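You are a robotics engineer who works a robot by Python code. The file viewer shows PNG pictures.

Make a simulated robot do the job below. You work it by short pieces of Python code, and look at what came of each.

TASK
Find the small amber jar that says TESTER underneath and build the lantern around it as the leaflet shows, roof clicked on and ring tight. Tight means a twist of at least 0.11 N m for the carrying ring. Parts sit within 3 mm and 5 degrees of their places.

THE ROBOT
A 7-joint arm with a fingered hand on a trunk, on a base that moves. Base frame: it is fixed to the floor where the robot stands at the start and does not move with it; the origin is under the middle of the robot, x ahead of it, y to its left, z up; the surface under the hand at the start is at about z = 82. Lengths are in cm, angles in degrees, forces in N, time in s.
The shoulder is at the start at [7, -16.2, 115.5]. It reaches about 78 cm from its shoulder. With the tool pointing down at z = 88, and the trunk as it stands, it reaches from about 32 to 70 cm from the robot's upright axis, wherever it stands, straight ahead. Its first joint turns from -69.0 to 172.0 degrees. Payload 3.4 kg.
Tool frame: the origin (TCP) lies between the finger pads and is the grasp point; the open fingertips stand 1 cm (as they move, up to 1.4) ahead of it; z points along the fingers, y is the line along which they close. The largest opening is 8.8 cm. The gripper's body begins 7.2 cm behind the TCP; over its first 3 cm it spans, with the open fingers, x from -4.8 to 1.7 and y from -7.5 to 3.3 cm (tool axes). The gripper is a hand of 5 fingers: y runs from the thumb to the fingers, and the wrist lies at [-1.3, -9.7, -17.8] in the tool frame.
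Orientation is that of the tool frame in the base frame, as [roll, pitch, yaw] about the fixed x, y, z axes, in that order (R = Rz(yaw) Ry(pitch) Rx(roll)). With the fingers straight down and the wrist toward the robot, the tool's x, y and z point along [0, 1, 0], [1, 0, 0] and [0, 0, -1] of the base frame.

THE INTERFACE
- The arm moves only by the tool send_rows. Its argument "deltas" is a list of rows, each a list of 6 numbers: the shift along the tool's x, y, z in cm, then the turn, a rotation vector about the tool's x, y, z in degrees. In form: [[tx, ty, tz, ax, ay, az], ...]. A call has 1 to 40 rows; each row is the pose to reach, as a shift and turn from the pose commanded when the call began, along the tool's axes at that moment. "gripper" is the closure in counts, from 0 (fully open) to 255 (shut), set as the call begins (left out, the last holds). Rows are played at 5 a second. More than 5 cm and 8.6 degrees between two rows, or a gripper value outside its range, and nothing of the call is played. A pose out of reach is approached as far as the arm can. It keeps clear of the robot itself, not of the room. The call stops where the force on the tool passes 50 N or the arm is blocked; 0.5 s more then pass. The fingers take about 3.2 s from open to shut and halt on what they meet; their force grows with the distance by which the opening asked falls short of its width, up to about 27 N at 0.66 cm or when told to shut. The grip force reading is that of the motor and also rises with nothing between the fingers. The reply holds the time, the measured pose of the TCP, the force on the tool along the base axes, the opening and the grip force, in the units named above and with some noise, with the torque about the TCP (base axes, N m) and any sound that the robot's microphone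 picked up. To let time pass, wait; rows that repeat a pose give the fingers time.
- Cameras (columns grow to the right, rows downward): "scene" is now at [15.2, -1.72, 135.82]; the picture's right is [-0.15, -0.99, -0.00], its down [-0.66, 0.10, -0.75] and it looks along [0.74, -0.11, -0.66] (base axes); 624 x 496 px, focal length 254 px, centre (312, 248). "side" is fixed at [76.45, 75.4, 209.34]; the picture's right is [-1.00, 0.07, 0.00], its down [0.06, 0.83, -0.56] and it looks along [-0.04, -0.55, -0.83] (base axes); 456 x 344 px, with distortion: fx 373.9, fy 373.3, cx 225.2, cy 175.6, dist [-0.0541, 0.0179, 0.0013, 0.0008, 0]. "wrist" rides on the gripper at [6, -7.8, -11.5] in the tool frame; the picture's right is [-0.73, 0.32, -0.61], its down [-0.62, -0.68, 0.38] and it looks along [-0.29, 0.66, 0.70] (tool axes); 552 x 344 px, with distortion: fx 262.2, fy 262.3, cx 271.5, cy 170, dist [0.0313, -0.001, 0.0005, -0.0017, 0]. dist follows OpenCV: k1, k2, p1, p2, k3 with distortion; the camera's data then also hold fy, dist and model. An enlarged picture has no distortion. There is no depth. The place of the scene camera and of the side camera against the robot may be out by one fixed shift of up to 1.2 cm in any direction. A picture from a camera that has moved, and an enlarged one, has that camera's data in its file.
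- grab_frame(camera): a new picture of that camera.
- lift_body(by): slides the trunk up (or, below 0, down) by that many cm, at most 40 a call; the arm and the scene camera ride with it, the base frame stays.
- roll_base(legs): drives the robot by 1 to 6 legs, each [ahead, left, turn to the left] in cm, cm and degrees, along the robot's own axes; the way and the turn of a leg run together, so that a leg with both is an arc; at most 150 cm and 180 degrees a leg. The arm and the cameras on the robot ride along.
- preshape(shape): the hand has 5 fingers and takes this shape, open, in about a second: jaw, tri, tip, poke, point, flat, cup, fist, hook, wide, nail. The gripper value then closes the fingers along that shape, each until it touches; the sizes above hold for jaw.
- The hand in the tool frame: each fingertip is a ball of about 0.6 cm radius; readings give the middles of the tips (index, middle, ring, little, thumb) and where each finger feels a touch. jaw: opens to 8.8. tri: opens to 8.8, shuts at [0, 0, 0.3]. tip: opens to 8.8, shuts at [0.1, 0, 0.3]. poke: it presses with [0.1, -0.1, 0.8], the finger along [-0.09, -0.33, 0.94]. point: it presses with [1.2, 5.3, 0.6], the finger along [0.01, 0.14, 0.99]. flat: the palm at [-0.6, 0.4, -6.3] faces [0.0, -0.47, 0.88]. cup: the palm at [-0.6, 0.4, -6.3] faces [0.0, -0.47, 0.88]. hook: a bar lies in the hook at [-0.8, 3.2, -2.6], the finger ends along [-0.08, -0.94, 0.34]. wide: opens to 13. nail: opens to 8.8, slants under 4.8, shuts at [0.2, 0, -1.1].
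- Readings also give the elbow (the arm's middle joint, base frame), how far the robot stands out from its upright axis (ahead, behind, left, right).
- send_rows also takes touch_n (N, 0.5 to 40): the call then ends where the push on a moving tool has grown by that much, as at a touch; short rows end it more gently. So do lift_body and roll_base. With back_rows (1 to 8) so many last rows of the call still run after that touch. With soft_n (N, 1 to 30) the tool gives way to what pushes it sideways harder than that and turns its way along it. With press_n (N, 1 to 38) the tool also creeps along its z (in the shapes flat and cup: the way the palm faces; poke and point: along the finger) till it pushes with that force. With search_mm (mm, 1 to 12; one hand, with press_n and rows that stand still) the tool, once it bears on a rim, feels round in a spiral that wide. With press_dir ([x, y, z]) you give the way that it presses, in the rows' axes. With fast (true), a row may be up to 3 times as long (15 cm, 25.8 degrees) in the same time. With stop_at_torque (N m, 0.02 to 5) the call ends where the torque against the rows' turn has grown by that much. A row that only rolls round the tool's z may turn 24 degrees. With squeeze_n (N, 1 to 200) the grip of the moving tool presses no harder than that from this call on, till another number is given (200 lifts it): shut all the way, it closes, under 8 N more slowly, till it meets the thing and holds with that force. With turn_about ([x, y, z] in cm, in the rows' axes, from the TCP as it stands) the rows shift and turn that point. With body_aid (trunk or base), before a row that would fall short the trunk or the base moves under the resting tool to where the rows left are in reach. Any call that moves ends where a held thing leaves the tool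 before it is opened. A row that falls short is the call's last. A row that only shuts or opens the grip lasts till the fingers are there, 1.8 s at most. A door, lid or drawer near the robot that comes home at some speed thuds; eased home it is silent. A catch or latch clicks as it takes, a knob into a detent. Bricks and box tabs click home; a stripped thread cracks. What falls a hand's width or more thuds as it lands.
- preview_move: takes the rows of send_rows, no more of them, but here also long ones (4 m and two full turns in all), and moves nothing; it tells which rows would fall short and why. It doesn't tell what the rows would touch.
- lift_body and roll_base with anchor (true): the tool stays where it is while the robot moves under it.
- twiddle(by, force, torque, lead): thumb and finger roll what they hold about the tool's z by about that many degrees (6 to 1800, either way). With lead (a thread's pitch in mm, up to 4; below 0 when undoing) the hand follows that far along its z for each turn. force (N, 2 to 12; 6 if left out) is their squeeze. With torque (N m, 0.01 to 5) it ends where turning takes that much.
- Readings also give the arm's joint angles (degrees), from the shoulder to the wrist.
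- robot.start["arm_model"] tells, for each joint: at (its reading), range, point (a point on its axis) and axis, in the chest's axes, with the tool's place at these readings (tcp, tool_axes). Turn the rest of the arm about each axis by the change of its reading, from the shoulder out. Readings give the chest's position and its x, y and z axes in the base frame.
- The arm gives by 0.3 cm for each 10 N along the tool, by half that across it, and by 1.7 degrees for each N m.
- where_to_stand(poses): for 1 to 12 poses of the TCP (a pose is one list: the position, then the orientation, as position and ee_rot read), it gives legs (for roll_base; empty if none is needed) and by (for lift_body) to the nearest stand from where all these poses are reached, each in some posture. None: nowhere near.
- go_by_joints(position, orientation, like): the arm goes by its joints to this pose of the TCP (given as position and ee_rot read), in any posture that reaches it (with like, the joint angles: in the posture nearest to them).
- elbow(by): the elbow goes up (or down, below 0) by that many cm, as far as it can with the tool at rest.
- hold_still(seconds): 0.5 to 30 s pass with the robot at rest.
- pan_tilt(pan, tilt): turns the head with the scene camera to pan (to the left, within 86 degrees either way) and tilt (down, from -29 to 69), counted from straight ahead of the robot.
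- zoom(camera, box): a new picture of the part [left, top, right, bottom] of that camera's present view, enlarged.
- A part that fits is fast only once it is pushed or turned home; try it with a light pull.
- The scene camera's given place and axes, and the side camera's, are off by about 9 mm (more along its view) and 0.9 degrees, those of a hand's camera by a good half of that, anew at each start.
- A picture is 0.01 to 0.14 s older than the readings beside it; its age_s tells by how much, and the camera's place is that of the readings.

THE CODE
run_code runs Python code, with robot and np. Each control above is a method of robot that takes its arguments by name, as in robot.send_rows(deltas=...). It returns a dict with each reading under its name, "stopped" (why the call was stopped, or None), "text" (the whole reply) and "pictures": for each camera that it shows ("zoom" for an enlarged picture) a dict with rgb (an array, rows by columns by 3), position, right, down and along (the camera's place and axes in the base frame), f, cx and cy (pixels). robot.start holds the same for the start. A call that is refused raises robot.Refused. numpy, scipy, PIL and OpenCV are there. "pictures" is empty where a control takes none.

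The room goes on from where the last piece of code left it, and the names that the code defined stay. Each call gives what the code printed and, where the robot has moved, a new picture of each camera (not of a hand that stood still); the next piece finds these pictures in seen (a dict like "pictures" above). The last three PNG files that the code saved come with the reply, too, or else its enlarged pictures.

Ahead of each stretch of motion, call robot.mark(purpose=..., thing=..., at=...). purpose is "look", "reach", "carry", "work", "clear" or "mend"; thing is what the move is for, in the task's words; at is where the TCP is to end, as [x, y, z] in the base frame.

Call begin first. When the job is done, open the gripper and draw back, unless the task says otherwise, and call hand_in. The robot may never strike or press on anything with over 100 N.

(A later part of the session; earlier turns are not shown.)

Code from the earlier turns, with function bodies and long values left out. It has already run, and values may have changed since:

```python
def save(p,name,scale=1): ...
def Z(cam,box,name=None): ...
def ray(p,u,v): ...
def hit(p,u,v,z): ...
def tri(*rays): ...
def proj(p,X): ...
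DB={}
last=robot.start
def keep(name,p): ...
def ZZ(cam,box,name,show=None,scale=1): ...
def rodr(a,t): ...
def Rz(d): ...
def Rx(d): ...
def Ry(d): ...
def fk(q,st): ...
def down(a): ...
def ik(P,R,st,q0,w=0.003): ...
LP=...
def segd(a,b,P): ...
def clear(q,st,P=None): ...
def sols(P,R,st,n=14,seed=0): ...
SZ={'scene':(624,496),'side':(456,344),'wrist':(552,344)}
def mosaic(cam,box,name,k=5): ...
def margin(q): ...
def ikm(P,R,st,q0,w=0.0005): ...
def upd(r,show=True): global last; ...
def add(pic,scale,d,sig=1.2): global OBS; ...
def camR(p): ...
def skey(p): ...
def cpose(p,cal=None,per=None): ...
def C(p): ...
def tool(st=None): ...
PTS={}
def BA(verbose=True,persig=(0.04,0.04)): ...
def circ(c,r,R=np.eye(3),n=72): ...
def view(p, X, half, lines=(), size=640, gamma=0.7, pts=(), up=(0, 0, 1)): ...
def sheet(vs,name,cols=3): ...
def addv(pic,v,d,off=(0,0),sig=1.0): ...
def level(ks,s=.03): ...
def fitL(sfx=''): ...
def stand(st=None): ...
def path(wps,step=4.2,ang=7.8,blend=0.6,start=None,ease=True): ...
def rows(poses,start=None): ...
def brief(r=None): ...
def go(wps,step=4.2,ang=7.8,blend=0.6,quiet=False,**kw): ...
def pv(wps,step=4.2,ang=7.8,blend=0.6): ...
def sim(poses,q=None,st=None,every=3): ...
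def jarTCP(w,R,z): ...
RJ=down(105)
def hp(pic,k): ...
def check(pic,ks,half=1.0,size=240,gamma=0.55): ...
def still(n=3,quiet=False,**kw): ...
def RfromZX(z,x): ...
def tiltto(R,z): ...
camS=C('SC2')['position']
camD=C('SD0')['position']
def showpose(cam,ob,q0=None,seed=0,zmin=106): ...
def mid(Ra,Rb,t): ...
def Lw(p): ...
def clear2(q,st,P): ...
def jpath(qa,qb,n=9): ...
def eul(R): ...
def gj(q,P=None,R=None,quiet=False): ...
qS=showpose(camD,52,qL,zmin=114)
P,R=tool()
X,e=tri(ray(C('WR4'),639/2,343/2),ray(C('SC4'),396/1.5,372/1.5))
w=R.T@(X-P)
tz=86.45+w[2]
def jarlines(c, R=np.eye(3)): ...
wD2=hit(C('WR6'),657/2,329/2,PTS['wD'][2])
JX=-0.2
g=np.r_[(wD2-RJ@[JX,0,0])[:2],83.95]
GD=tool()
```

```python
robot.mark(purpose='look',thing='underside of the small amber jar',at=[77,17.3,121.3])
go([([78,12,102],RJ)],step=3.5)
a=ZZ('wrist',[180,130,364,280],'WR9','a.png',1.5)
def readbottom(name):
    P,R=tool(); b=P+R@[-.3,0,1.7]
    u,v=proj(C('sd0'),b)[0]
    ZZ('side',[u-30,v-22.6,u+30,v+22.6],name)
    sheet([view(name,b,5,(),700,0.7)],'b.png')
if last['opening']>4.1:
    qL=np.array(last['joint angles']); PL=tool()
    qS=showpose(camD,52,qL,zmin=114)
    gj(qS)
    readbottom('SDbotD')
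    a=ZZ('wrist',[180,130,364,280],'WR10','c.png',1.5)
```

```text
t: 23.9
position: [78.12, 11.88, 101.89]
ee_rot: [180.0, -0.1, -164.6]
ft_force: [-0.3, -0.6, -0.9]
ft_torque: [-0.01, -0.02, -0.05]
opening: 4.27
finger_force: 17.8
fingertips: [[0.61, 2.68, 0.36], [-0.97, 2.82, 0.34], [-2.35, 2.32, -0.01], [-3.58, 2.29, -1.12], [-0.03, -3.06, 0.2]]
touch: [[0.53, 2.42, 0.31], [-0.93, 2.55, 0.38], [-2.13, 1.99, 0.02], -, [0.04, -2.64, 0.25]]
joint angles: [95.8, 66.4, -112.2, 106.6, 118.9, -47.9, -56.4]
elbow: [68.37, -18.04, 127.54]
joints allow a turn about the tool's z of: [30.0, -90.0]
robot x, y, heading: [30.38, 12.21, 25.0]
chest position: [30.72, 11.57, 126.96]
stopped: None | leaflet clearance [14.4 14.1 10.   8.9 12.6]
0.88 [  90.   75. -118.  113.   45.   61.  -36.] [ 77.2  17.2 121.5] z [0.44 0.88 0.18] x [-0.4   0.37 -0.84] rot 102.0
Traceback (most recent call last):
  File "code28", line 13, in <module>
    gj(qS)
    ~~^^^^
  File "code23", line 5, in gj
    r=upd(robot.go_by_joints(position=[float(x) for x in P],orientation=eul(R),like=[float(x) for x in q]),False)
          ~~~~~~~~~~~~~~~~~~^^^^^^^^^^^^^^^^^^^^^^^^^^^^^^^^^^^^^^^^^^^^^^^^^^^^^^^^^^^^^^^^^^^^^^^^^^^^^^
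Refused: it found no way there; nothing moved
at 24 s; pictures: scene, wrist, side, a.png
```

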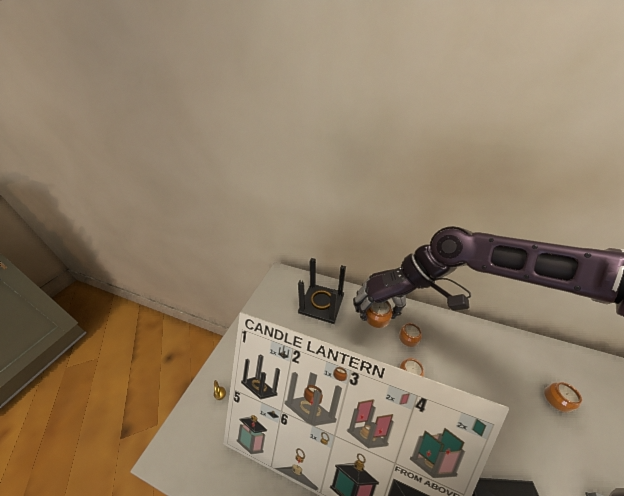

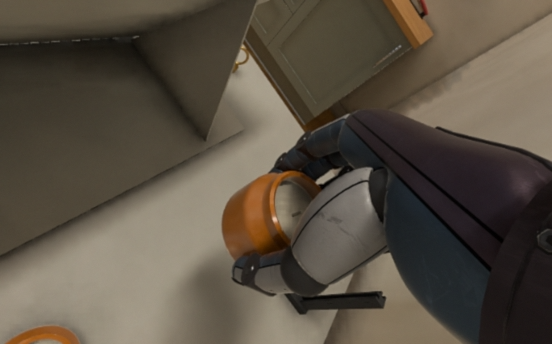

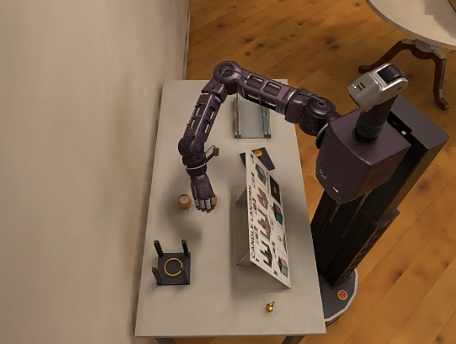

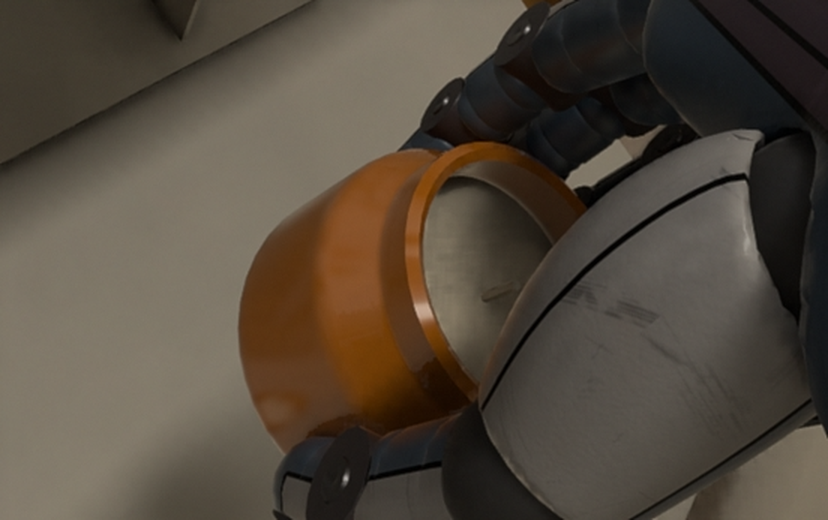

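```python
qL=np.array(last['joint angles']); PL=tool()
def jw(qa,qb,n=8):
    st=stand(); return [fk(qa+(qb-qa)*t,st)[:2] for t in np.linspace(0,1,n+1)[1:]]
W1=jw(qL,qS); sim(path(W1),every=2); pv(W1)
for P,z,roll in [([76,12,131],(-.6,.8,-.08),0),([76,12,131],(-.6,.8,-.08),25),([76,8,130],(-.75,.65,-.15),30)]:
    Rs=tiltto(RJ,z)@Rz(roll); 
    print('obliq',[np.degrees(np.arccos((c-P)@Rs[:,2]/np.linalg.norm(c-P))).round() for c in(camS,camD)])
    W=[(P,Rs)]
    sim(path(W),every=2); pv(W)
```

```text
0 [ 79.2  12.2 101.9] [  95.   67. -112.  107.  117.  -45.  -57.] 0.0 elb [ 69. -19. 127.] [14.4 14.  10.8  8.8 13.3]
2 [ 83.2  13.6 102.4] [  95.   68. -112.  108.  108.  -31.  -54.] 0.0 elb [ 68. -19. 127.] [14.4 13.4 13.3  8.7 15.2]
4 [ 86.5  15.  104.1] [  94.   69. -113.  109.   98.  -17.  -51.] 0.0 elb [ 68. -20. 127.] [14.4 12.7 14.6  9.4 16.8]
6 [ 88.4  16.3 107.1] [  91.   71. -111.  110.   94.   -3.  -55.] 0.0 elb [ 67. -20. 126.] [14.3 11.8 14.1 10.4 17.8]
8 [ 88.6  17.4 110.7] [  95.   71. -117.  111.   77.   13.  -44.] 0.0 elb [ 67. -21. 127.] [14.7 11.4 13.3 11.1 18. ]
10 [ 87.   18.2 114.5] [  94.   72. -118.  111.   68.   28.  -42.] 0.0 elb [ 67. -21. 127.] [14.7 10.7 12.5 11.2 17.4]
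12 [ 83.7  18.3 117.9] [  93.   73. -119.  112.   58.   42.  -39.] 0.0 elb [ 66. -21. 126.] [14.8 10.  11.8 10.7 16.2]
14 [ 79.4  17.7 120.5] [  93.   74. -120.  113.   49.   56.  -37.] 0.0 elb [ 66. -22. 126.] [14.9  9.3 11.1  9.6 14.6]
16 [ 77.2  17.2 121.5] [  91.   75. -118.  113.   45.   61.  -36.] 0.0 elb [ 66. -22. 126.] [14.8  9.  10.7  9.  13.8]
17 rows: every row is in reach
fingertips at the last pose, as now bent (base frame): [[74.9, 18.4, 122.5], [75.4, 17.9, 123.9], [76.3, 16.9, 124.7], [76.2, 15.6, 125.6], [79.7, 16.4, 120.0]]
obliq [np.float64(55.0), np.float64(64.0)]
0 [ 78.   11.9 103.2] [  95.   68. -110.  105.  125.  -50.  -61.] 0.0 elb [ 68. -19. 127.] [14.5 14.5 10.3  9.7 12.9]
2 [ 77.7  11.9 108.3] [  92.   71. -102.  100.  143.  -57.  -71.] 0.0 elb [ 67. -20. 127.] [14.7 15.7 12.1 12.8 12.5]
4 [ 77.3  11.9 113.4] [ 83.  73. -90.  96. 157. -65. -74.] 0.0 elb [ 67. -21. 126.] [14.3 16.1 14.6 15.2 11.9]
6 [ 76.9  11.9 118.5] [ 59.  71. -57.  93. 163. -71. -68.] 0.0 elb [ 66. -21. 122.] [12.4 14.5 17.3 16.9 12.4]
8 [ 76.5  12.  123.6] [ 38.  63. -25.  93. 163. -73. -56.] 0.0 elb [ 65. -20. 117.] [ 8.8 10.8 19.9 18.1 14.3]
10 [ 76.2  12.  128.7] [ 30.  48.  -3.  96. 158. -70. -40.] 0.0 elb [ 65. -15. 111.] [ 3.2  5.  22.  18.9 17.2]
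12 [ 76.  12. 131.] [ 30.  39.   6.  98. 151. -69. -30.] 0.0 elb [ 65. -12. 108.] [-0.7  1.2 21.6 19.3 18.9]
13 rows: every row is in reach
fingertips at the last pose, as now bent (base frame): [[76.0, 12.7, 133.7], [77.3, 13.6, 133.3], [78.4, 13.9, 132.2], [80.0, 13.7, 132.0], [75.1, 11.3, 128.1]]
obliq [np.float64(55.0), np.float64(64.0)]
0 [ 78.   11.9 103.2] [  95.   68. -110.  105.  125.  -50.  -59.] 0.0 elb [ 68. -19. 127.] [14.5 14.5 10.4  9.8 12.9]
2 [ 77.7  11.9 108.3] [  93.   71. -104.  100.  142.  -57.  -64.] 0.0 elb [ 67. -20. 127.] [14.8 15.9 12.3 13.1 12.1]
4 [ 77.3  11.9 113.4] [ 87.  73. -93.  97. 155. -63. -62.] 0.0 elb [ 66. -21. 126.] [14.6 16.4 14.8 15.9 11.3]
6 [ 76.9  11.9 118.5] [ 69.  74. -70.  96. 163. -65. -55.] 0.0 elb [ 66. -22. 124.] [13.8 15.8 17.4 18.2 11.9]
8 [ 76.5  12.  123.6] [ 39.  70. -30.  98. 163. -64. -40.] 0.0 elb [ 64. -22. 119.] [11.5 13.3 19.8 20.  14.1]
10 [ 76.2  12.  128.7] [ 25.  58.  -3. 103. 156. -59. -19.] 0.0 elb [ 63. -20. 113.] [ 7.6  9.  21.2 21.7 17.5]
12 [ 76.  12. 131.] [ 23.  49.   6. 107. 147. -57.  -6.] 0.0 elb [ 63. -17. 110.] [ 4.5  5.8 20.5 22.4 19.4]
13 rows: every row is in reach
fingertips at the last pose, as now bent (base frame): [[76.9, 13.3, 133.3], [78.0, 14.0, 132.2], [78.6, 14.0, 130.8], [80.1, 13.6, 130.1], [74.1, 10.7, 128.9]]
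obliq [np.float64(45.0), np.float64(73.0)]
0 [ 78.   11.7 103.1] [  96.   67. -111.  105.  124.  -51.  -58.] 0.0 elb [ 68. -19. 127.] [14.5 14.6 10.4  9.9 12.9]
2 [ 77.7  11.  108.1] [  96.   70. -107.   99.  140.  -60.  -60.] 0.0 elb [ 68. -20. 128.] [14.9 16.4 12.5 13.9 12.1]
4 [ 77.3  10.3 113. ] [  94.   72. -100.   94.  152.  -68.  -55.] 0.0 elb [ 67. -21. 127.] [15.  17.4 15.  17.5 11.4]
6 [ 76.9   9.7 117.9] [ 87.  74. -89.  91. 161. -73. -47.] 0.0 elb [ 66. -21. 126.] [14.9 17.7 17.5 20.7 12.2]
8 [ 76.5   9.  122.8] [ 59.  74. -52.  92. 163. -75. -31.] 0.0 elb [ 65. -22. 123.] [13.5 16.4 19.9 23.4 14.5]
10 [ 76.2   8.3 127.8] [ 36.  71. -20.  95. 163. -71. -13.] 0.0 elb [ 64. -22. 120.] [11.9 14.6 22.2 25.7 18. ]
12 [ 76.   8. 130.] [ 28.  63.  -2.  97. 155. -71.   2.] 0.0 elb [ 64. -21. 116.] [ 9.4 11.8 23.2 26.7 19.8]
13 rows: every row is in reach
fingertips at the last pose, as now bent (base frame): [[77.0, 10.0, 131.6], [77.7, 10.5, 130.3], [78.1, 10.2, 128.8], [79.5, 9.9, 128.0], [74.1, 5.9, 128.6]]
at 24 s; pictures: scene, wrist, side
```

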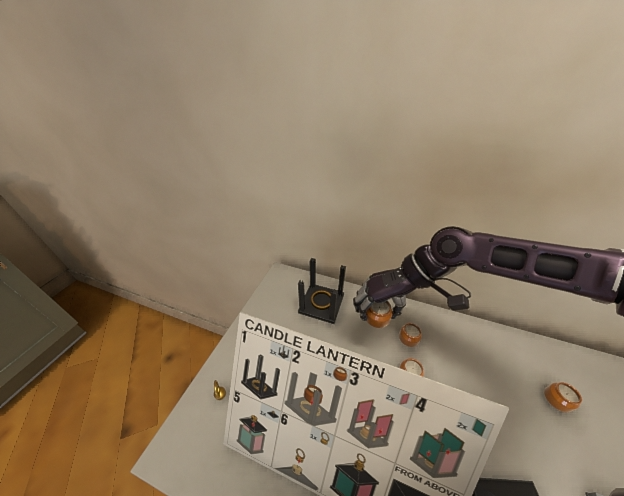

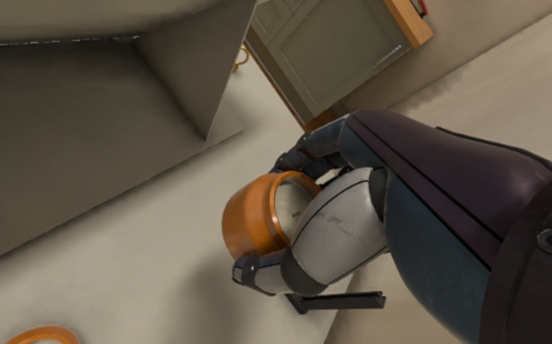

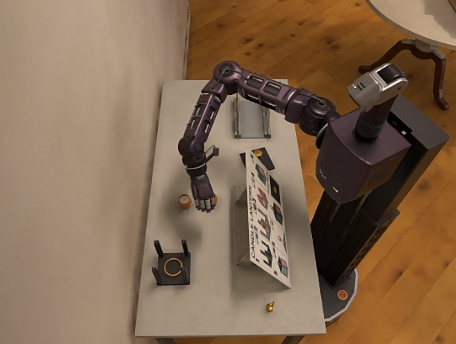

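```python
RSHOW=mid(RJ,tiltto(RJ,(-.75,.65,-.15))@Rz(30),.9); PSHOW=np.array([76.2,7.5,128])
robot.mark(purpose='look',thing='underside of the small amber jar',at=PSHOW.tolist())
go([(PSHOW,RSHOW)])
def now(cam):
    p=last['pictures'].get(cam) or robot.grab_frame(camera=cam)['pictures'][cam]
    q=keep('now_'+cam,p); q['cam']=cam; return q
def look(cam,X,half,name,k=None):
    p=C(now(cam)); u,v=proj(p,np.array(X,float))[0]; W,H=SZ[cam]
    z=(np.array(X)-p['position'])@p['along']; D=np.linalg.norm(np.array(X)-p['position']); h=half*p['f']/z*D/z
    box=[max(u-h,0),max(v-h,0),min(u+h,W),min(v+h,H)]
    return mosaic(cam,box,name,k or (3 if cam=='wrist' else 6))
def readbottom(name):
    P,R=tool(); b=P+R@[-.3,0,1.5]
    look('scene',b,6,name); sheet([view(name,b,5,(),700,0.7)],'b.png')
readbottom('SCbotD')
```

```text
t: 26.8
position: [76.16, 7.4, 127.98]
ee_rot: [121.8, -58.0, -156.7]
ft_force: [-0.1, 0.2, -1.7]
ft_torque: [0.0, -0.03, -0.03]
opening: 4.22
finger_force: 17.8
fingertips: [[0.36, 2.75, 0.33], [-0.89, 2.86, 0.27], [-2.29, 2.21, 0.01], [-3.58, 2.29, -1.12], [-0.13, -3.09, 0.14]]
touch: [[0.33, 2.42, 0.29], [-0.91, 2.58, 0.32], [-1.93, 2.15, -0.02], -, [-0.07, -2.81, 0.17]]
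joint angles: [36.2, 72.2, -20.7, 94.4, 163.7, -73.0, -14.6]
elbow: [63.46, -22.88, 120.59]
joints allow a turn about the tool's z of: [60.0, -10.0]
robot x, y, heading: [30.37, 12.21, 25.0]
chest position: [30.69, 11.59, 127.31]
stopped: None | leaflet clearance [12.8 15.5 22.5 26.1 18.2]
at 27 s; pictures: scene, wrist, side, b.png
```

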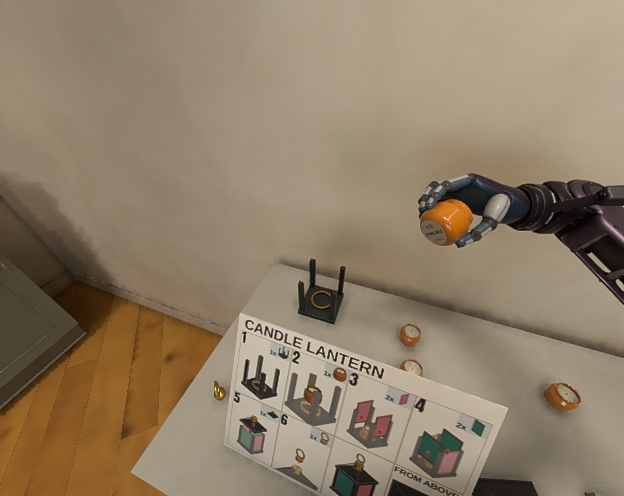

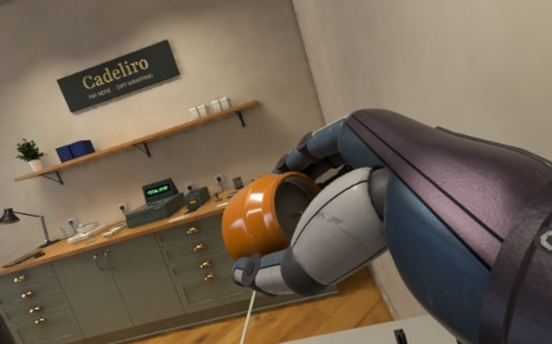

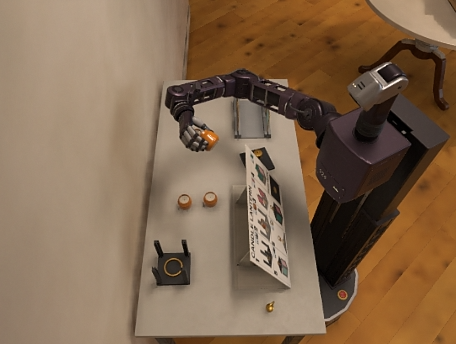

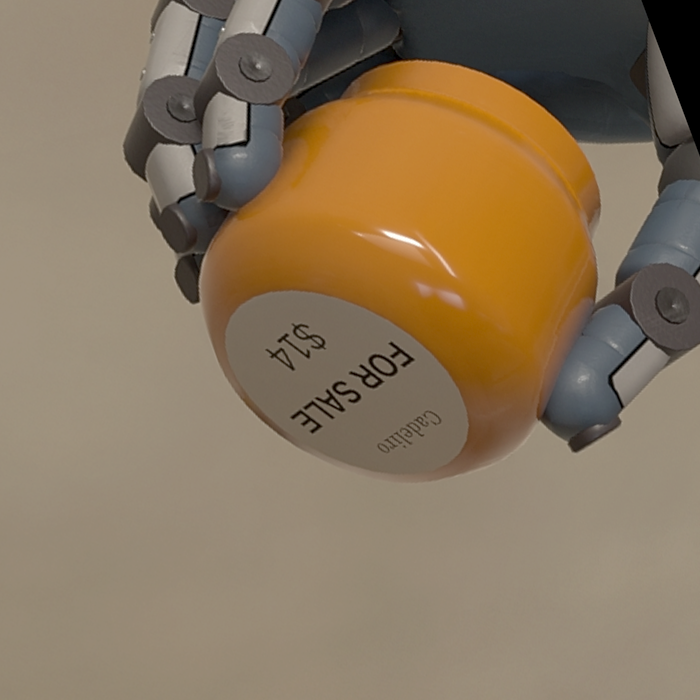

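```python
gD=GD[0]+[0,0.3,0]
W=[([78,12,102],RJ),(gD+[0,0,6],RJ),(gD+[0,0,0.6],RJ)]
sim(path(W),every=2)
```

```text
0 [ 76.3   7.6 126.7] [ 35.  68. -16.  93. 157. -77. -13.] 0.0 elb [ 64. -22. 119.] [11.4 14.1 21.9 25.5 17.2]
2 [ 76.6   8.5 121.6] [ 45.  69. -32.  91. 151. -80. -27.] 0.0 elb [ 65. -21. 120.] [11.7 14.4 19.4 22.9 13.8]
4 [ 77.    9.4 116.4] [ 53.  69. -44.  92. 143. -79. -38.] 0.0 elb [ 66. -21. 121.] [11.8 14.3 16.7 19.8 11.8]
6 [ 77.3  10.4 111.3] [ 59.  69. -56.  96. 133. -74. -46.] 0.0 elb [ 67. -20. 122.] [12.1 14.1 14.  16.2 11.4]
8 [ 77.7  11.3 106.1] [ 64.  69. -67. 102. 120. -66. -50.] 0.0 elb [ 67. -20. 122.] [12.  13.  11.4 12.2 12.5]
10 [ 77.6  12.2 100.3] [ 63.  66. -74. 106. 106. -58. -51.] 0.0 elb [ 68. -19. 121.] [11.  10.5  9.7  7.7 12.2]
12 [76.3 13.3 92.4] [ 55.  62. -78. 102. 100. -48. -54.] 0.0 elb [ 68. -17. 118.] [ 8.3  6.2 10.2  6.1 13.1]
14 [75.8 13.7 85.8] [ 48.  57. -80.  94.  99. -42. -60.] 0.0 elb [ 67. -16. 115.] [ 5.5  3.6 11.5  8.9 15.9]
15 [75.8 13.7 84.6] [ 47.  55. -80.  92. 100. -42. -62.] 0.0 elb [ 67. -15. 114.] [ 4.8  3.2 11.9  9.5 16.5]
at 27 s; pictures: none, as the robot has not moved
```

```python
robot.mark(purpose='carry',thing='jar marked FOR SALE, back to its place',at=gD.tolist())
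go([([78,12,102],RJ)],quiet=True); print(last['joint angles'],last['elbow'])
if last['elbow'][2]<126:
    upd(robot.elbow(by=128.5-last['elbow'][2]),False); brief()
go([(gD+[0,0,6],RJ),(gD+[0,0,0.6],RJ)],step=3.5,quiet=True)
go([(gD-[0,0,0.4],RJ)],step=0.35,touch_n=3)
```

```text
[52.8, 64.4, -56.7, 106.6, 101.5, -66.7, -47.6] [67.15, -18.64, 119.4]
t: 31.4
position: [78.11, 12.03, 102.04]
ee_rot: [-179.8, -0.1, -165.0]
ft_force: [0.1, -0.2, -0.2]
ft_torque: [0.01, 0.0, 0.0]
opening: 4.21
finger_force: 17.6
fingertips: [[0.36, 2.75, 0.33], [-0.89, 2.86, 0.27], [-2.29, 2.21, 0.01], [-3.58, 2.29, -1.12], [0.02, -3.15, 0.23]]
touch: [[0.3, 2.41, 0.33], [-0.9, 2.43, 0.27], [-2.0, 2.04, 0.01], -, [-0.03, -2.77, 0.19]]
joint angles: [93.2, 66.6, -109.1, 106.6, 117.0, -48.5, -55.0]
elbow: [68.64, -18.41, 127.2]
robot x, y, heading: [30.38, 12.21, 25.0]
chest position: [30.66, 11.63, 127.34]
stopped: None | leaflet clearance [14.5 14.1 10.   8.9 12.6]
t: 34.6
position: [75.78, 13.82, 83.9]
ee_rot: [179.7, 0.0, -165.0]
ft_force: [-0.1, -0.9, -0.3]
ft_torque: [-0.02, -0.01, 0.0]
opening: 4.2
finger_force: 18.0
fingertips: [[0.63, 2.67, 0.26], [-0.89, 2.86, 0.27], [-2.32, 2.33, 0.13], [-3.58, 2.29, -1.12], [0.02, -3.15, 0.23]]
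touch: [[0.43, 2.4, 0.32], [-0.85, 2.53, 0.31], [-2.02, 2.0, 0.11], -, [0.06, -2.81, 0.2]]
joint angles: [68.3, 53.4, -112.5, 90.8, 120.7, -27.0, -72.6]
elbow: [70.42, -12.79, 118.53]
joints allow a turn about the tool's z of: [10.0, -150.0]
robot x, y, heading: [30.38, 12.21, 25.0]
chest position: [30.65, 11.65, 127.37]
stopped in row 5: the force on the tool changed by as much as was asked; the commanded pose now lies on the row's line, as far along as the tool got
stopped: stopped in row 5: the force on the tool changed by as much as was asked; the commanded pose now lies on the row's line, as far along as the tool got | leaflet clearance [ 7.2  5.7 12.   9.7 16.7]
at 35 s; pictures: scene, wrist, side
```

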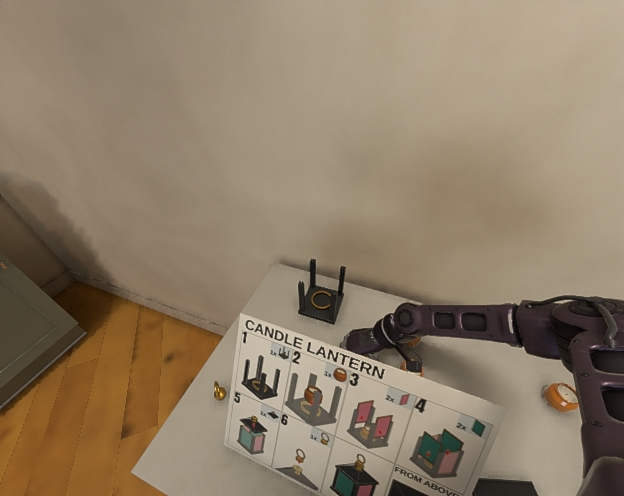

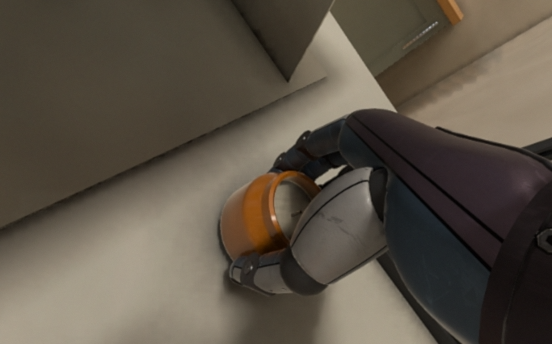

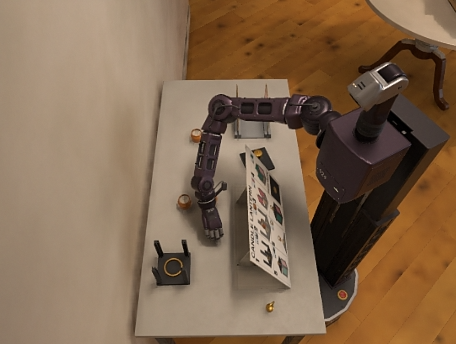

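```python
def simq(poses,q,st=None):
    st=stand() if st is None else st; cm=99;mm=99;em=0
    for P,R in poses:
        q,e=ikm(P,R,st,q,0.003); cm=min(cm,clear2(q,st,LP)); mm=min(mm,margin(q)); em=max(em,e)
    return q,round(cm,1),round(mm),round(em,2),len(poses)
q=np.array(last['joint angles']); P0,R0=tool()
RC=down(98); gC=jarTCP('wC',RC,83.95)
W=[(P0+[0,0,6.5],R0),(gC+[0,0,6.5],RC),(gC,RC)]
r=simq(path(W,3),q); print(r); qC=r[0]
for P,z,roll in [([77,0,122],(-.7,.55,-.45),30),([77,-3,124],(-.65,.6,-.48),30),([74,-6,123],(-.7,.5,-.5),30),([74,-6,123],(-.7,.5,-.5),45),([74,-8,126],(-.7,.4,-.58),30)]:
    Rs=tiltto(RC,z)@Rz(roll); P=np.array(P,float)
    a=simq(path([(gC+[1,0,12],RC),(P,Rs)],start=(gC,RC)),qC)
    b=simq(path([(gC+[1,0,12],RC),(gC,RC)],start=(P,Rs)),a[0])
    print(np.degrees(np.arccos((camS-P)@Rs[:,2]/np.linalg.norm(camS-P))).round(),a,b)
```

```text
(array([  62.7 ,   69.79, -109.47,   88.93,  136.08,  -31.55,  -94.43]), np.float64(6.1), 28, np.float64(0.0), 11)
63.0 (array([ 19.99,  85.82, -17.2 ,  89.24, 163.  , -80.  , -23.81]), np.float64(6.9), 1, np.float64(0.75), 14) (array([  63.85,   69.64, -111.05,   88.93,  137.09,  -31.21,  -95.11]), np.float64(6.8), 1, np.float64(0.64), 14)
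62.0 (array([ 141.89,   95.17, -135.18,   90.28,  163.  ,  -80.  ,  -24.58]), np.float64(6.9), 1, np.float64(1.72), 14) (array([  67.86,   69.01, -116.63,   88.93,  140.98,  -30.02,  -97.78]), np.float64(6.8), 1, np.float64(1.57), 14)
64.0 (array([ 84.06,  99.15, -82.65,  96.93, 163.  , -80.  , -25.69]), np.float64(6.8), 1, np.float64(3.87), 13) (array([ -65.  ,  113.05,    9.9 ,  105.91,  163.  ,  -18.05, -111.87]), np.float64(5.9), 1, np.float64(6.83), 13)
64.0 (array([ 48.6 , 102.52, -51.46,  95.19, 163.  , -80.  , -17.71]), np.float64(6.8), 1, np.float64(1.78), 14) (array([ 16.34,  65.57, -45.05,  88.92, 105.3 , -49.4 , -78.29]), np.float64(6.4), 1, np.float64(1.27), 14)
66.0 (array([ 47.94, 103.69, -46.44,  98.14, 163.  , -80.  , -26.02]), np.float64(6.8), 1, np.float64(6.0), 13) (array([ -65.  ,  113.05,    9.9 ,  105.91,  163.  ,  -18.05, -111.87]), np.float64(5.9), 1, np.float64(6.83), 13)
at 35 s; pictures: none, as the robot has not moved
```

```python
qCL,_=ikm(gC+[1,0,12],RC,stand(),qC,0.003)
for ob in (62,68):
    qs=showpose(camS,ob,qCL,zmin=112); P,Rs,_=fk(qs,stand())
    a=simq(path([(gC+[0.5,0,9],RC),(P,Rs)],start=(gC,RC)),qC)
    b=simq(path([(gC+[0.5,0,9],RC),(gC,RC)],start=(P,Rs)),a[0]); print(a,b)
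for P,z,roll in [([77,12,123],(-.7,.62,-.35),15),([77,12,125],(-.72,.57,-.4),25),([78,8,126],(-.68,.6,-.42),25)]:
    Rs=tiltto(RC,z)@Rz(roll); P=np.array(P,float)
    a=simq(path([(gC+[.5,0,9],RC),(P,Rs)],start=(gC,RC)),qC)
    b=simq(path([(gC+[.5,0,9],RC),(gC,RC)],start=(P,Rs)),a[0])
    print(np.degrees(np.arccos((camS-P)@Rs[:,2]/np.linalg.norm(camS-P))).round(),a,b)
```

```text
0.97 [100.  85. -70. 102. 144. -61.  30.] [ 77.4   8.1 136.7] z [-0.52  0.74 -0.42] x [-0.3   0.3   0.91] rot 85.0
(array([110.92,  84.88, -81.73, 102.41, 145.59, -60.41,  29.1 ]), np.float64(6.5), 16, np.float64(0.0), 15) (array([  59.53,   70.13, -105.14,   88.93,  133.42,  -32.49,  -92.66]), np.float64(6.4), 16, np.float64(0.0), 15)
0.82 [ 89.  81. -75. 100. 144. -61.  25.] [ 79.3   9.8 126.9] z [-0.63  0.66 -0.41] x [-0.16  0.4   0.9 ] rot 89.0
(array([102.59,  81.7 , -90.58, 100.03, 146.94, -59.79,  22.75]), np.float64(6.7), 17, np.float64(0.0), 16) (array([  57.75,   70.28, -102.74,   88.93,  132.02,  -33.02,  -91.76]), np.float64(6.6), 17, np.float64(0.0), 16)
66.0 (array([ 38.03,  65.38, -27.65,  93.64, 158.41, -68.83, -25.82]), np.float64(6.9), 1, np.float64(0.0), 13) (array([ 24.04,  68.04, -56.77,  88.92, 110.59, -45.07, -80.2 ]), np.float64(6.7), 4, np.float64(0.0), 13)
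65.0 (array([ 63.13,  73.99, -55.59,  95.56, 161.84, -65.11, -17.44]), np.float64(6.8), 1, np.float64(0.0), 13) (array([ 33.62,  69.76, -70.27,  88.92, 116.44, -40.95, -82.82]), np.float64(6.8), 6, np.float64(0.0), 13)
63.0 (array([ 55.77,  77.27, -45.6 ,  92.07, 162.45, -70.61, -19.72]), np.float64(6.8), 1, np.float64(0.0), 13) (array([ 28.92,  69.06, -63.74,  88.92, 113.62, -42.85, -81.49]), np.float64(6.8), 5, np.float64(0.0), 13)
at 35 s; pictures: none, as the robot has not moved
```

```python
robot.mark(purpose='clear',thing='jar marked FOR SALE',at=(P0+[0,0,6.5]).tolist())
still(1,gripper=40,quiet=True)
robot.mark(purpose='reach',thing='second small amber jar',at=gC.tolist())
go([(P0+[0,0,6.8],R0),(gC+[0,0,6.8],RC),(gC,RC)],step=3,blend=.5,quiet=True); print(last['position'],gC,last['stopped'])
still(1,gripper=255,squeeze_n=18)
GC=tool()
a=ZZ('wrist',[180,130,364,280],'WR11','a.png',1.5)
```

```text
[76.87, 1.03, 83.98] [76.85  1.07 83.95] None
t: 40.8
position: [76.92, 1.04, 84.0]
ee_rot: [-179.9, 0.4, -171.9]
ft_force: [0.6, 0.2, 0.7]
mean force: [0.12, 0.05, -0.06]
ft_torque: [-0.01, 0.02, -0.03]
opening: 4.36
finger_force: 18.3
fingertips: [[0.55, 2.76, 0.24], [-0.85, 2.95, 0.33], [-2.35, 2.41, -0.06], [-3.58, 2.4, -1.03], [0.09, -3.04, 0.29]]
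touch: [[0.55, 2.45, 0.32], [-0.83, 2.67, 0.26], [-1.98, 1.98, -0.02], -, [0.0, -2.7, 0.27]]
joint angles: [64.2, 70.0, -111.2, 89.9, 135.6, -30.7, -94.0]
elbow: [65.96, -20.4, 120.64]
joints allow a turn about the tool's z of: [60.0, -150.0]
robot x, y, heading: [30.38, 12.21, 25.0]
chest position: [30.64, 11.6, 127.38]
stopped: None | leaflet clearance [11.7  7.5 12.7 10.4 17.9]
at 41 s; pictures: scene, wrist, side, a.png
```

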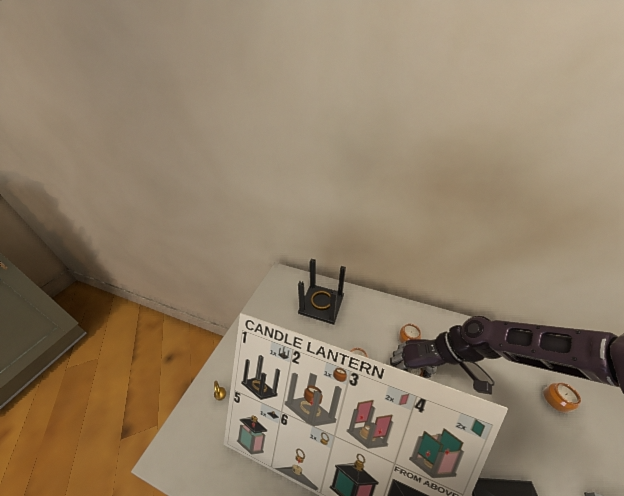

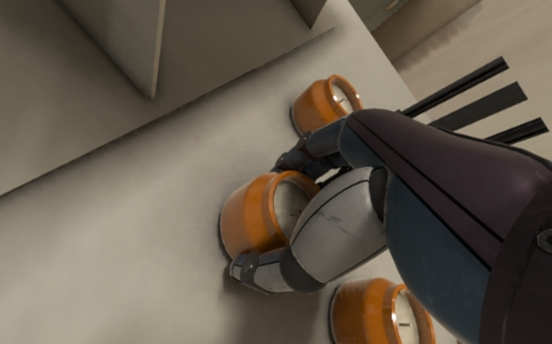

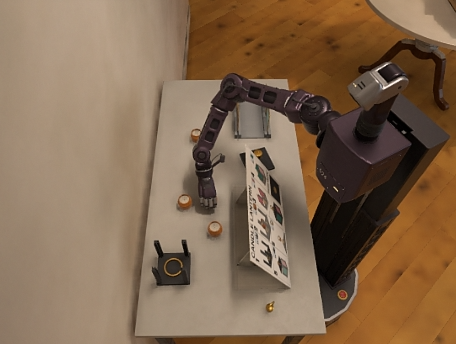

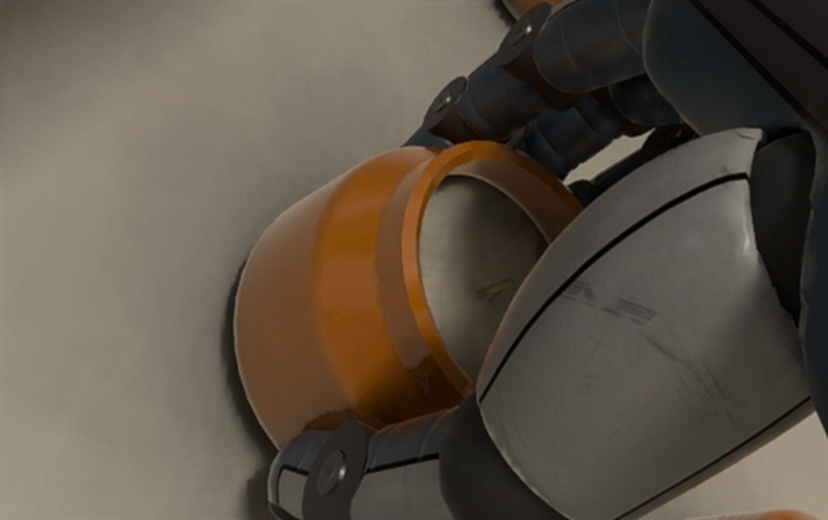

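```python
qs=showpose(camS,67,qCL,zmin=112); PS,RS,_=fk(qs,stand())
robot.mark(purpose='look',thing='underside of the second jar',at=PS.tolist())
go([(GC[0]+[0.3,0,9],RC),(PS,RS)],step=3.8)
readbottom('SCbotC')
```

```text
0.85 [ 90.  82. -74. 100. 144. -61.  26.] [ 79.2   9.6 128.5] z [-0.61  0.68 -0.41] x [-0.18  0.38  0.91] rot 89.0
t: 44.4
position: [79.25, 9.45, 128.56]
ee_rot: [-164.2, -65.1, 115.1]
ft_force: [0.1, -0.1, -1.0]
ft_torque: [0.0, 0.0, -0.05]
opening: 4.27
finger_force: 17.6
fingertips: [[0.55, 2.76, 0.24], [-0.85, 2.95, 0.33], [-2.28, 2.32, -0.01], [-3.58, 2.4, -1.03], [0.05, -3.13, 0.25]]
touch: [[0.61, 2.55, 0.36], [-0.82, 2.6, 0.3], [-2.17, 2.03, 0.09], -, [-0.1, -2.65, 0.27]]
joint angles: [103.1, 82.0, -88.3, 100.4, 146.4, -60.0, 24.2]
elbow: [62.58, -24.37, 129.23]
joints allow a turn about the tool's z of: [60.0, -20.0]
robot x, y, heading: [30.38, 12.21, 25.0]
chest position: [30.65, 11.68, 127.64]
stopped: None | leaflet clearance [17.8 22.4 24.7 32.8 21.9]
at 44 s; pictures: scene, wrist, side, b.png
```

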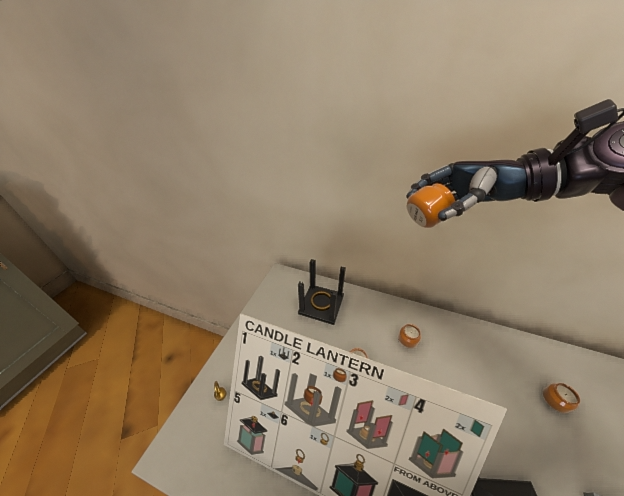

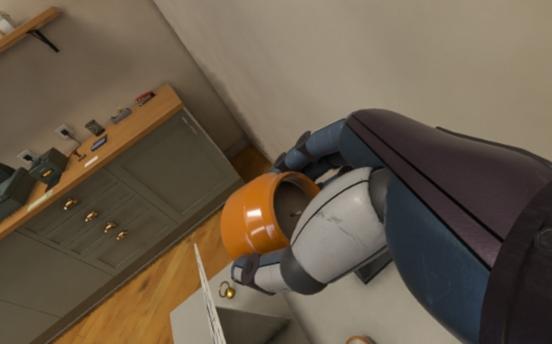

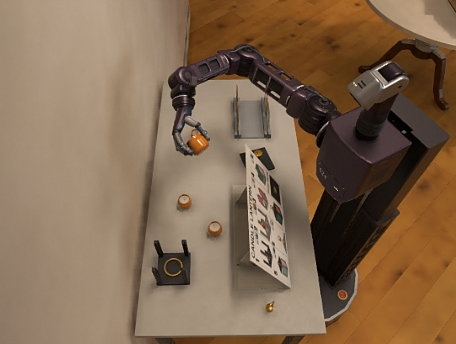

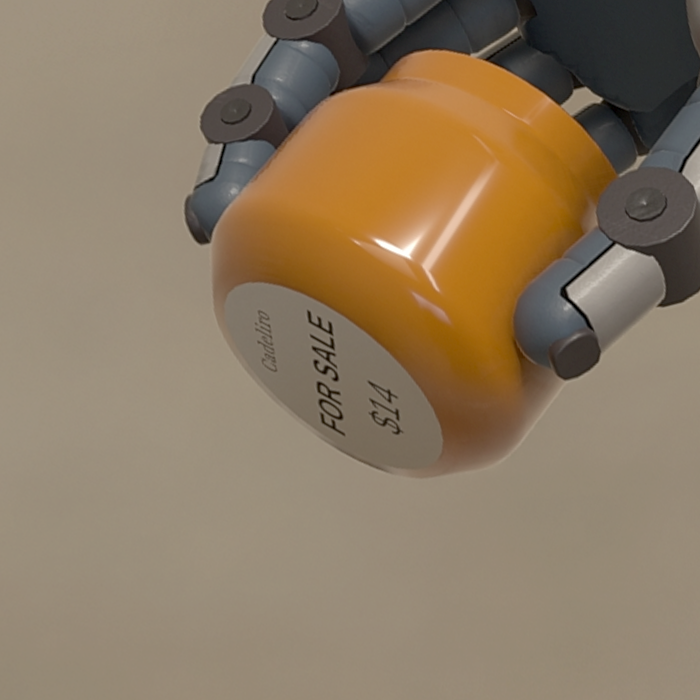

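```python
def putback(G,name):
    robot.mark(purpose='carry',thing=name,at=G[0].tolist())
    go([(G[0]+[0.3,0,9],G[1]),(G[0]+[0,0,0.5],G[1])],step=3.8,quiet=True); print(last['joint angles'],last['position'],last['stopped'])
    go([(G[0]-[0,0,0.3],G[1])],step=0.4,touch_n=3)
putback(GC,'jar marked FOR SALE, back to its place')
q=np.array(last['joint angles']); P0,R0=tool()
RB=down(85); gB=jarTCP('wB',RB,83.95)
WB=[(P0+[0,0,6.8],R0),(gB+[0,0,6.8],RB),(gB,RB)]
r=simq(path(WB,3),q); print(r); qB=r[0]
qBL,_=ikm(gB+[0,0,12],RB,stand(),qB,0.003)
qs=showpose(camS,69,qBL,zmin=112); PS,RS,_=fk(qs,stand())
a=simq(path([(gB+[0,0,9],RB),(PS,RS)],start=(gB,RB)),qB)
b=simq(path([(gB+[0,0,9],RB),(gB,RB)],start=(PS,RS)),a[0]); print(a,b)
```

```text
[59.9, 70.8, -104.7, 90.4, 131.0, -32.1, -89.9] [76.85, 1.13, 84.54] None
t: 49.3
position: [76.8, 0.84, 84.0]
ee_rot: [-179.8, 0.6, -171.9]
ft_force: [-0.5, -0.4, -0.5]
ft_torque: [-0.01, -0.01, 0.0]
opening: 4.23
finger_force: 18.0
fingertips: [[0.63, 2.74, 0.26], [-0.91, 2.88, 0.32], [-2.3, 2.26, -0.02], [-3.58, 2.4, -1.03], [-0.08, -3.0, 0.26]]
touch: [[0.47, 2.5, 0.24], [-0.93, 2.43, 0.29], [-1.99, 1.99, -0.06], -, [-0.15, -2.73, 0.35]]
joint angles: [58.5, 70.5, -103.9, 89.6, 131.7, -31.9, -91.8]
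elbow: [65.05, -20.75, 120.23]
joints allow a turn about the tool's z of: [30.0, -150.0]
robot x, y, heading: [30.38, 12.21, 25.0]
chest position: [30.62, 11.68, 127.64]
stopped in row 4: the force on the tool changed by as much as was asked; the commanded pose now lies on the row's line, as far along as the tool got
stopped: stopped in row 4: the force on the tool changed by as much as was asked; the commanded pose now lies on the row's line, as far along as the tool got | leaflet clearance [11.6  7.4 12.6 10.3 17.8]
(array([ 57.56,  59.61, -96.16,  64.27, 139.36, -39.93, -90.14]), np.float64(7.7), 25, np.float64(0.0), 10)
0.7 [ 76.  74. -69.  91. 144. -61.  20.] [ 82.8  11.7 122.3] z [-0.66  0.66 -0.36] x [-0.1   0.39  0.91] rot 84.0
(array([ 86.34,  74.79, -82.15,  90.74, 148.42, -59.35,  16.61]), np.float64(9.0), 15, np.float64(0.0), 15) (array([ 52.28,  59.68, -86.84,  64.26, 132.31, -42.11, -86.73]), np.float64(7.2), 16, np.float64(0.0), 15)
at 49 s; pictures: scene, wrist, side
```

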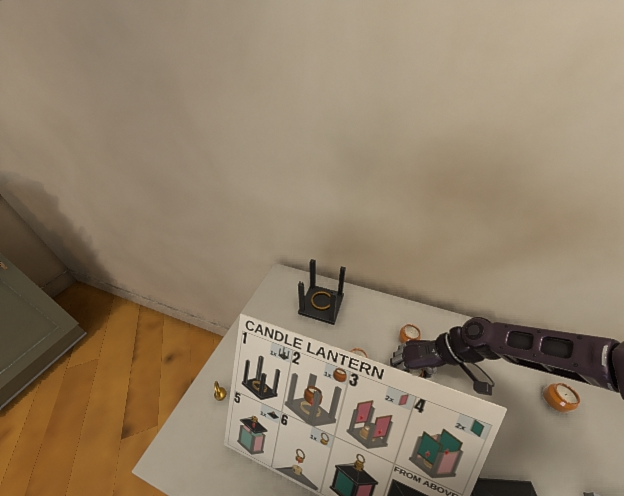

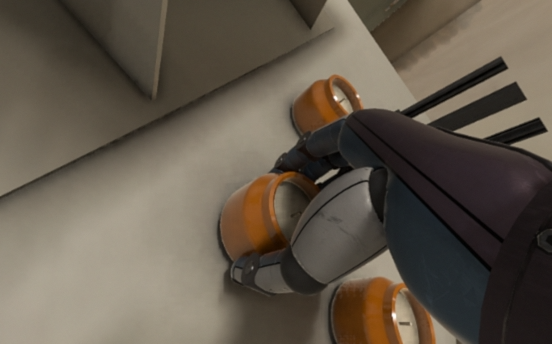

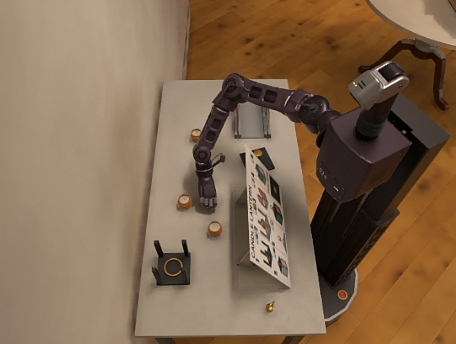

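```python
robot.mark(purpose='clear',thing='jar marked FOR SALE',at=(P0+[0,0,6.8]).tolist())
still(1,gripper=40,quiet=True)
robot.mark(purpose='reach',thing='third small amber jar',at=gB.tolist())
go(WB,step=3,blend=.5,quiet=True); print(last['position'],gB,last['stopped'])
still(1,gripper=255,squeeze_n=18)
GB=tool()
a=ZZ('wrist',[180,130,364,280],'WR12','a.png',1.5)
if 4.2<last['opening']<4.6 and last['stopped'] is None:
    robot.mark(purpose='look',thing='underside of the third jar',at=PS.tolist())
    go([(GB[0]+[0,0,9],RB),(PS,RS)],step=3.8)
    readbottom('SCbotB')
```

```text
[86.81, 1.43, 83.98] [86.79  1.43 83.95] None
t: 55.0
position: [86.81, 1.43, 83.99]
ee_rot: [-179.9, -0.1, 175.0]
ft_force: [0.3, 0.2, -0.4]
mean force: [0.13, 0.08, -0.06]
ft_torque: [0.0, -0.02, 0.03]
opening: 4.32
finger_force: 18.5
fingertips: [[0.6, 2.88, 0.28], [-0.92, 2.97, 0.28], [-2.31, 2.51, 0.0], [-3.57, 2.68, -1.02], [0.07, -2.85, 0.28]]
touch: [[0.53, 2.55, 0.29], [-0.87, 2.68, 0.34], [-2.03, 2.14, 0.04], -, [-0.02, -2.63, 0.32]]
joint angles: [58.1, 59.9, -96.5, 65.2, 138.5, -39.6, -89.2]
elbow: [67.91, -16.24, 117.91]
joints allow a turn about the tool's z of: [30.0, -40.0]
robot x, y, heading: [30.38, 12.21, 25.0]
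chest position: [30.67, 11.71, 127.62]
stopped: None | leaflet clearance [ 7.8  8.7 20.2 17.1 25.7]
t: 58.6
position: [82.9, 11.5, 122.3]
ee_rot: [-153.3, -66.3, 105.9]
ft_force: [-0.3, 1.0, -0.1]
ft_torque: [-0.01, -0.02, 0.01]
opening: 4.28
finger_force: 18.3
fingertips: [[0.48, 2.91, 0.34], [-1.0, 3.01, 0.37], [-2.3, 2.43, 0.03], [-3.62, 2.49, -1.01], [0.0, -2.97, 0.39]]
touch: [[0.38, 2.66, 0.32], [-0.89, 2.54, 0.24], [-2.09, 2.06, -0.01], -, [0.06, -2.56, 0.22]]
joint angles: [98.9, 75.0, -97.8, 91.4, 153.6, -57.2, 12.7]
elbow: [65.72, -21.58, 129.2]
joints allow a turn about the tool's z of: [70.0, -50.0]
robot x, y, heading: [30.38, 12.21, 25.0]
chest position: [30.7, 11.64, 127.66]
stopped: None | leaflet clearance [16.6 20.2 22.9 29.7 18.9]
at 59 s; pictures: scene, wrist, side, a.png, b.png
```

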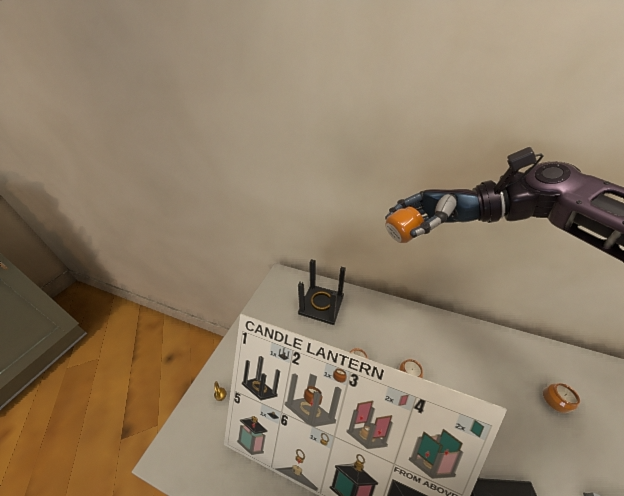

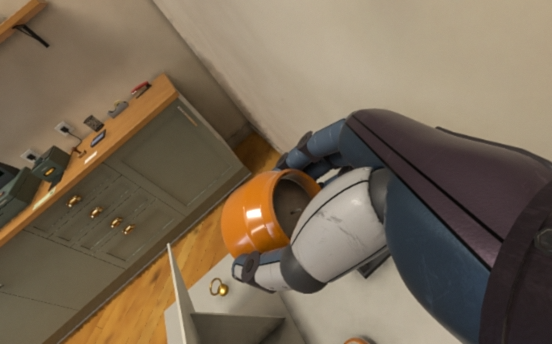

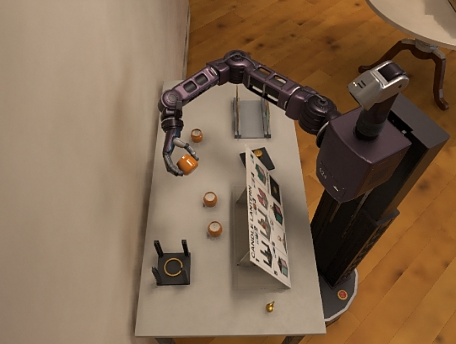

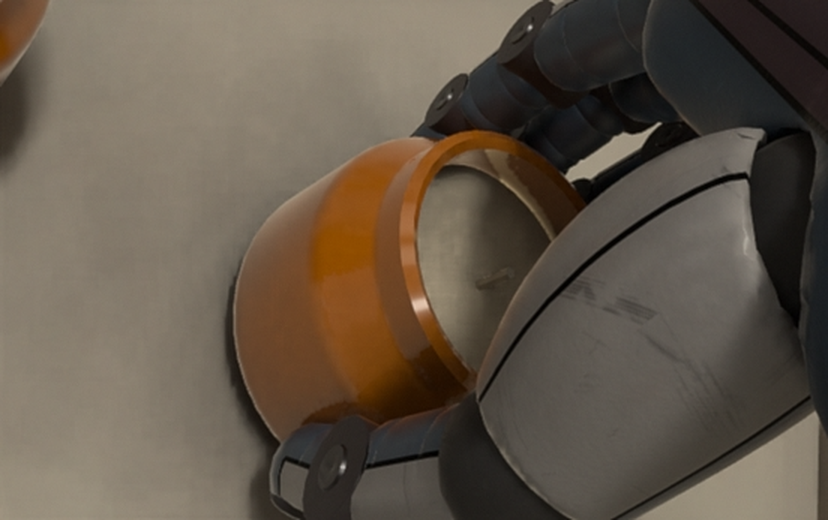

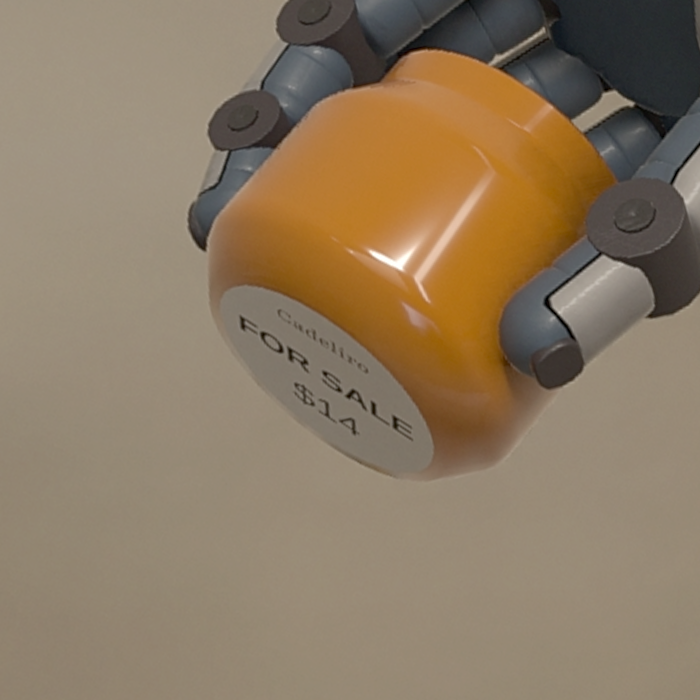

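```python
P,R=tool()
look('scene',P+R@[-1.3,-2,-5],11,'SChB'); look('side',P+R@[-1.3,-2,-5],12,'SDhB')
def tview(pic,c=(-1.3,-1.5,-5),half=9,size=720,lines=(),pts=(),gamma=.55):
    P,R=tool(DB[pic]['state']); T=lambda L:P+np.array(L,float)@R.T
    v=view(pic,T(c),half,[(T(L[0]),L[1]) if isinstance(L,tuple) else T(L) for L in lines],size,gamma,[T(x) for x in pts],up=-R[:,2])
    v['tool']=(P,R); return v
HV=[tview(p) for p in ['SChB','SDhB','SD3h','SC4']]
for v in HV: print(v['tool'][1].T@v['along'])
sheet(HV,'a.png',2)
```

```text
[-0.64  0.59 -0.49]
[-0.96 -0.19 -0.18]
[ 0.11 -0.44  0.89]
[-0.6  -0.26  0.76]
at 59 s; pictures: a.png
```

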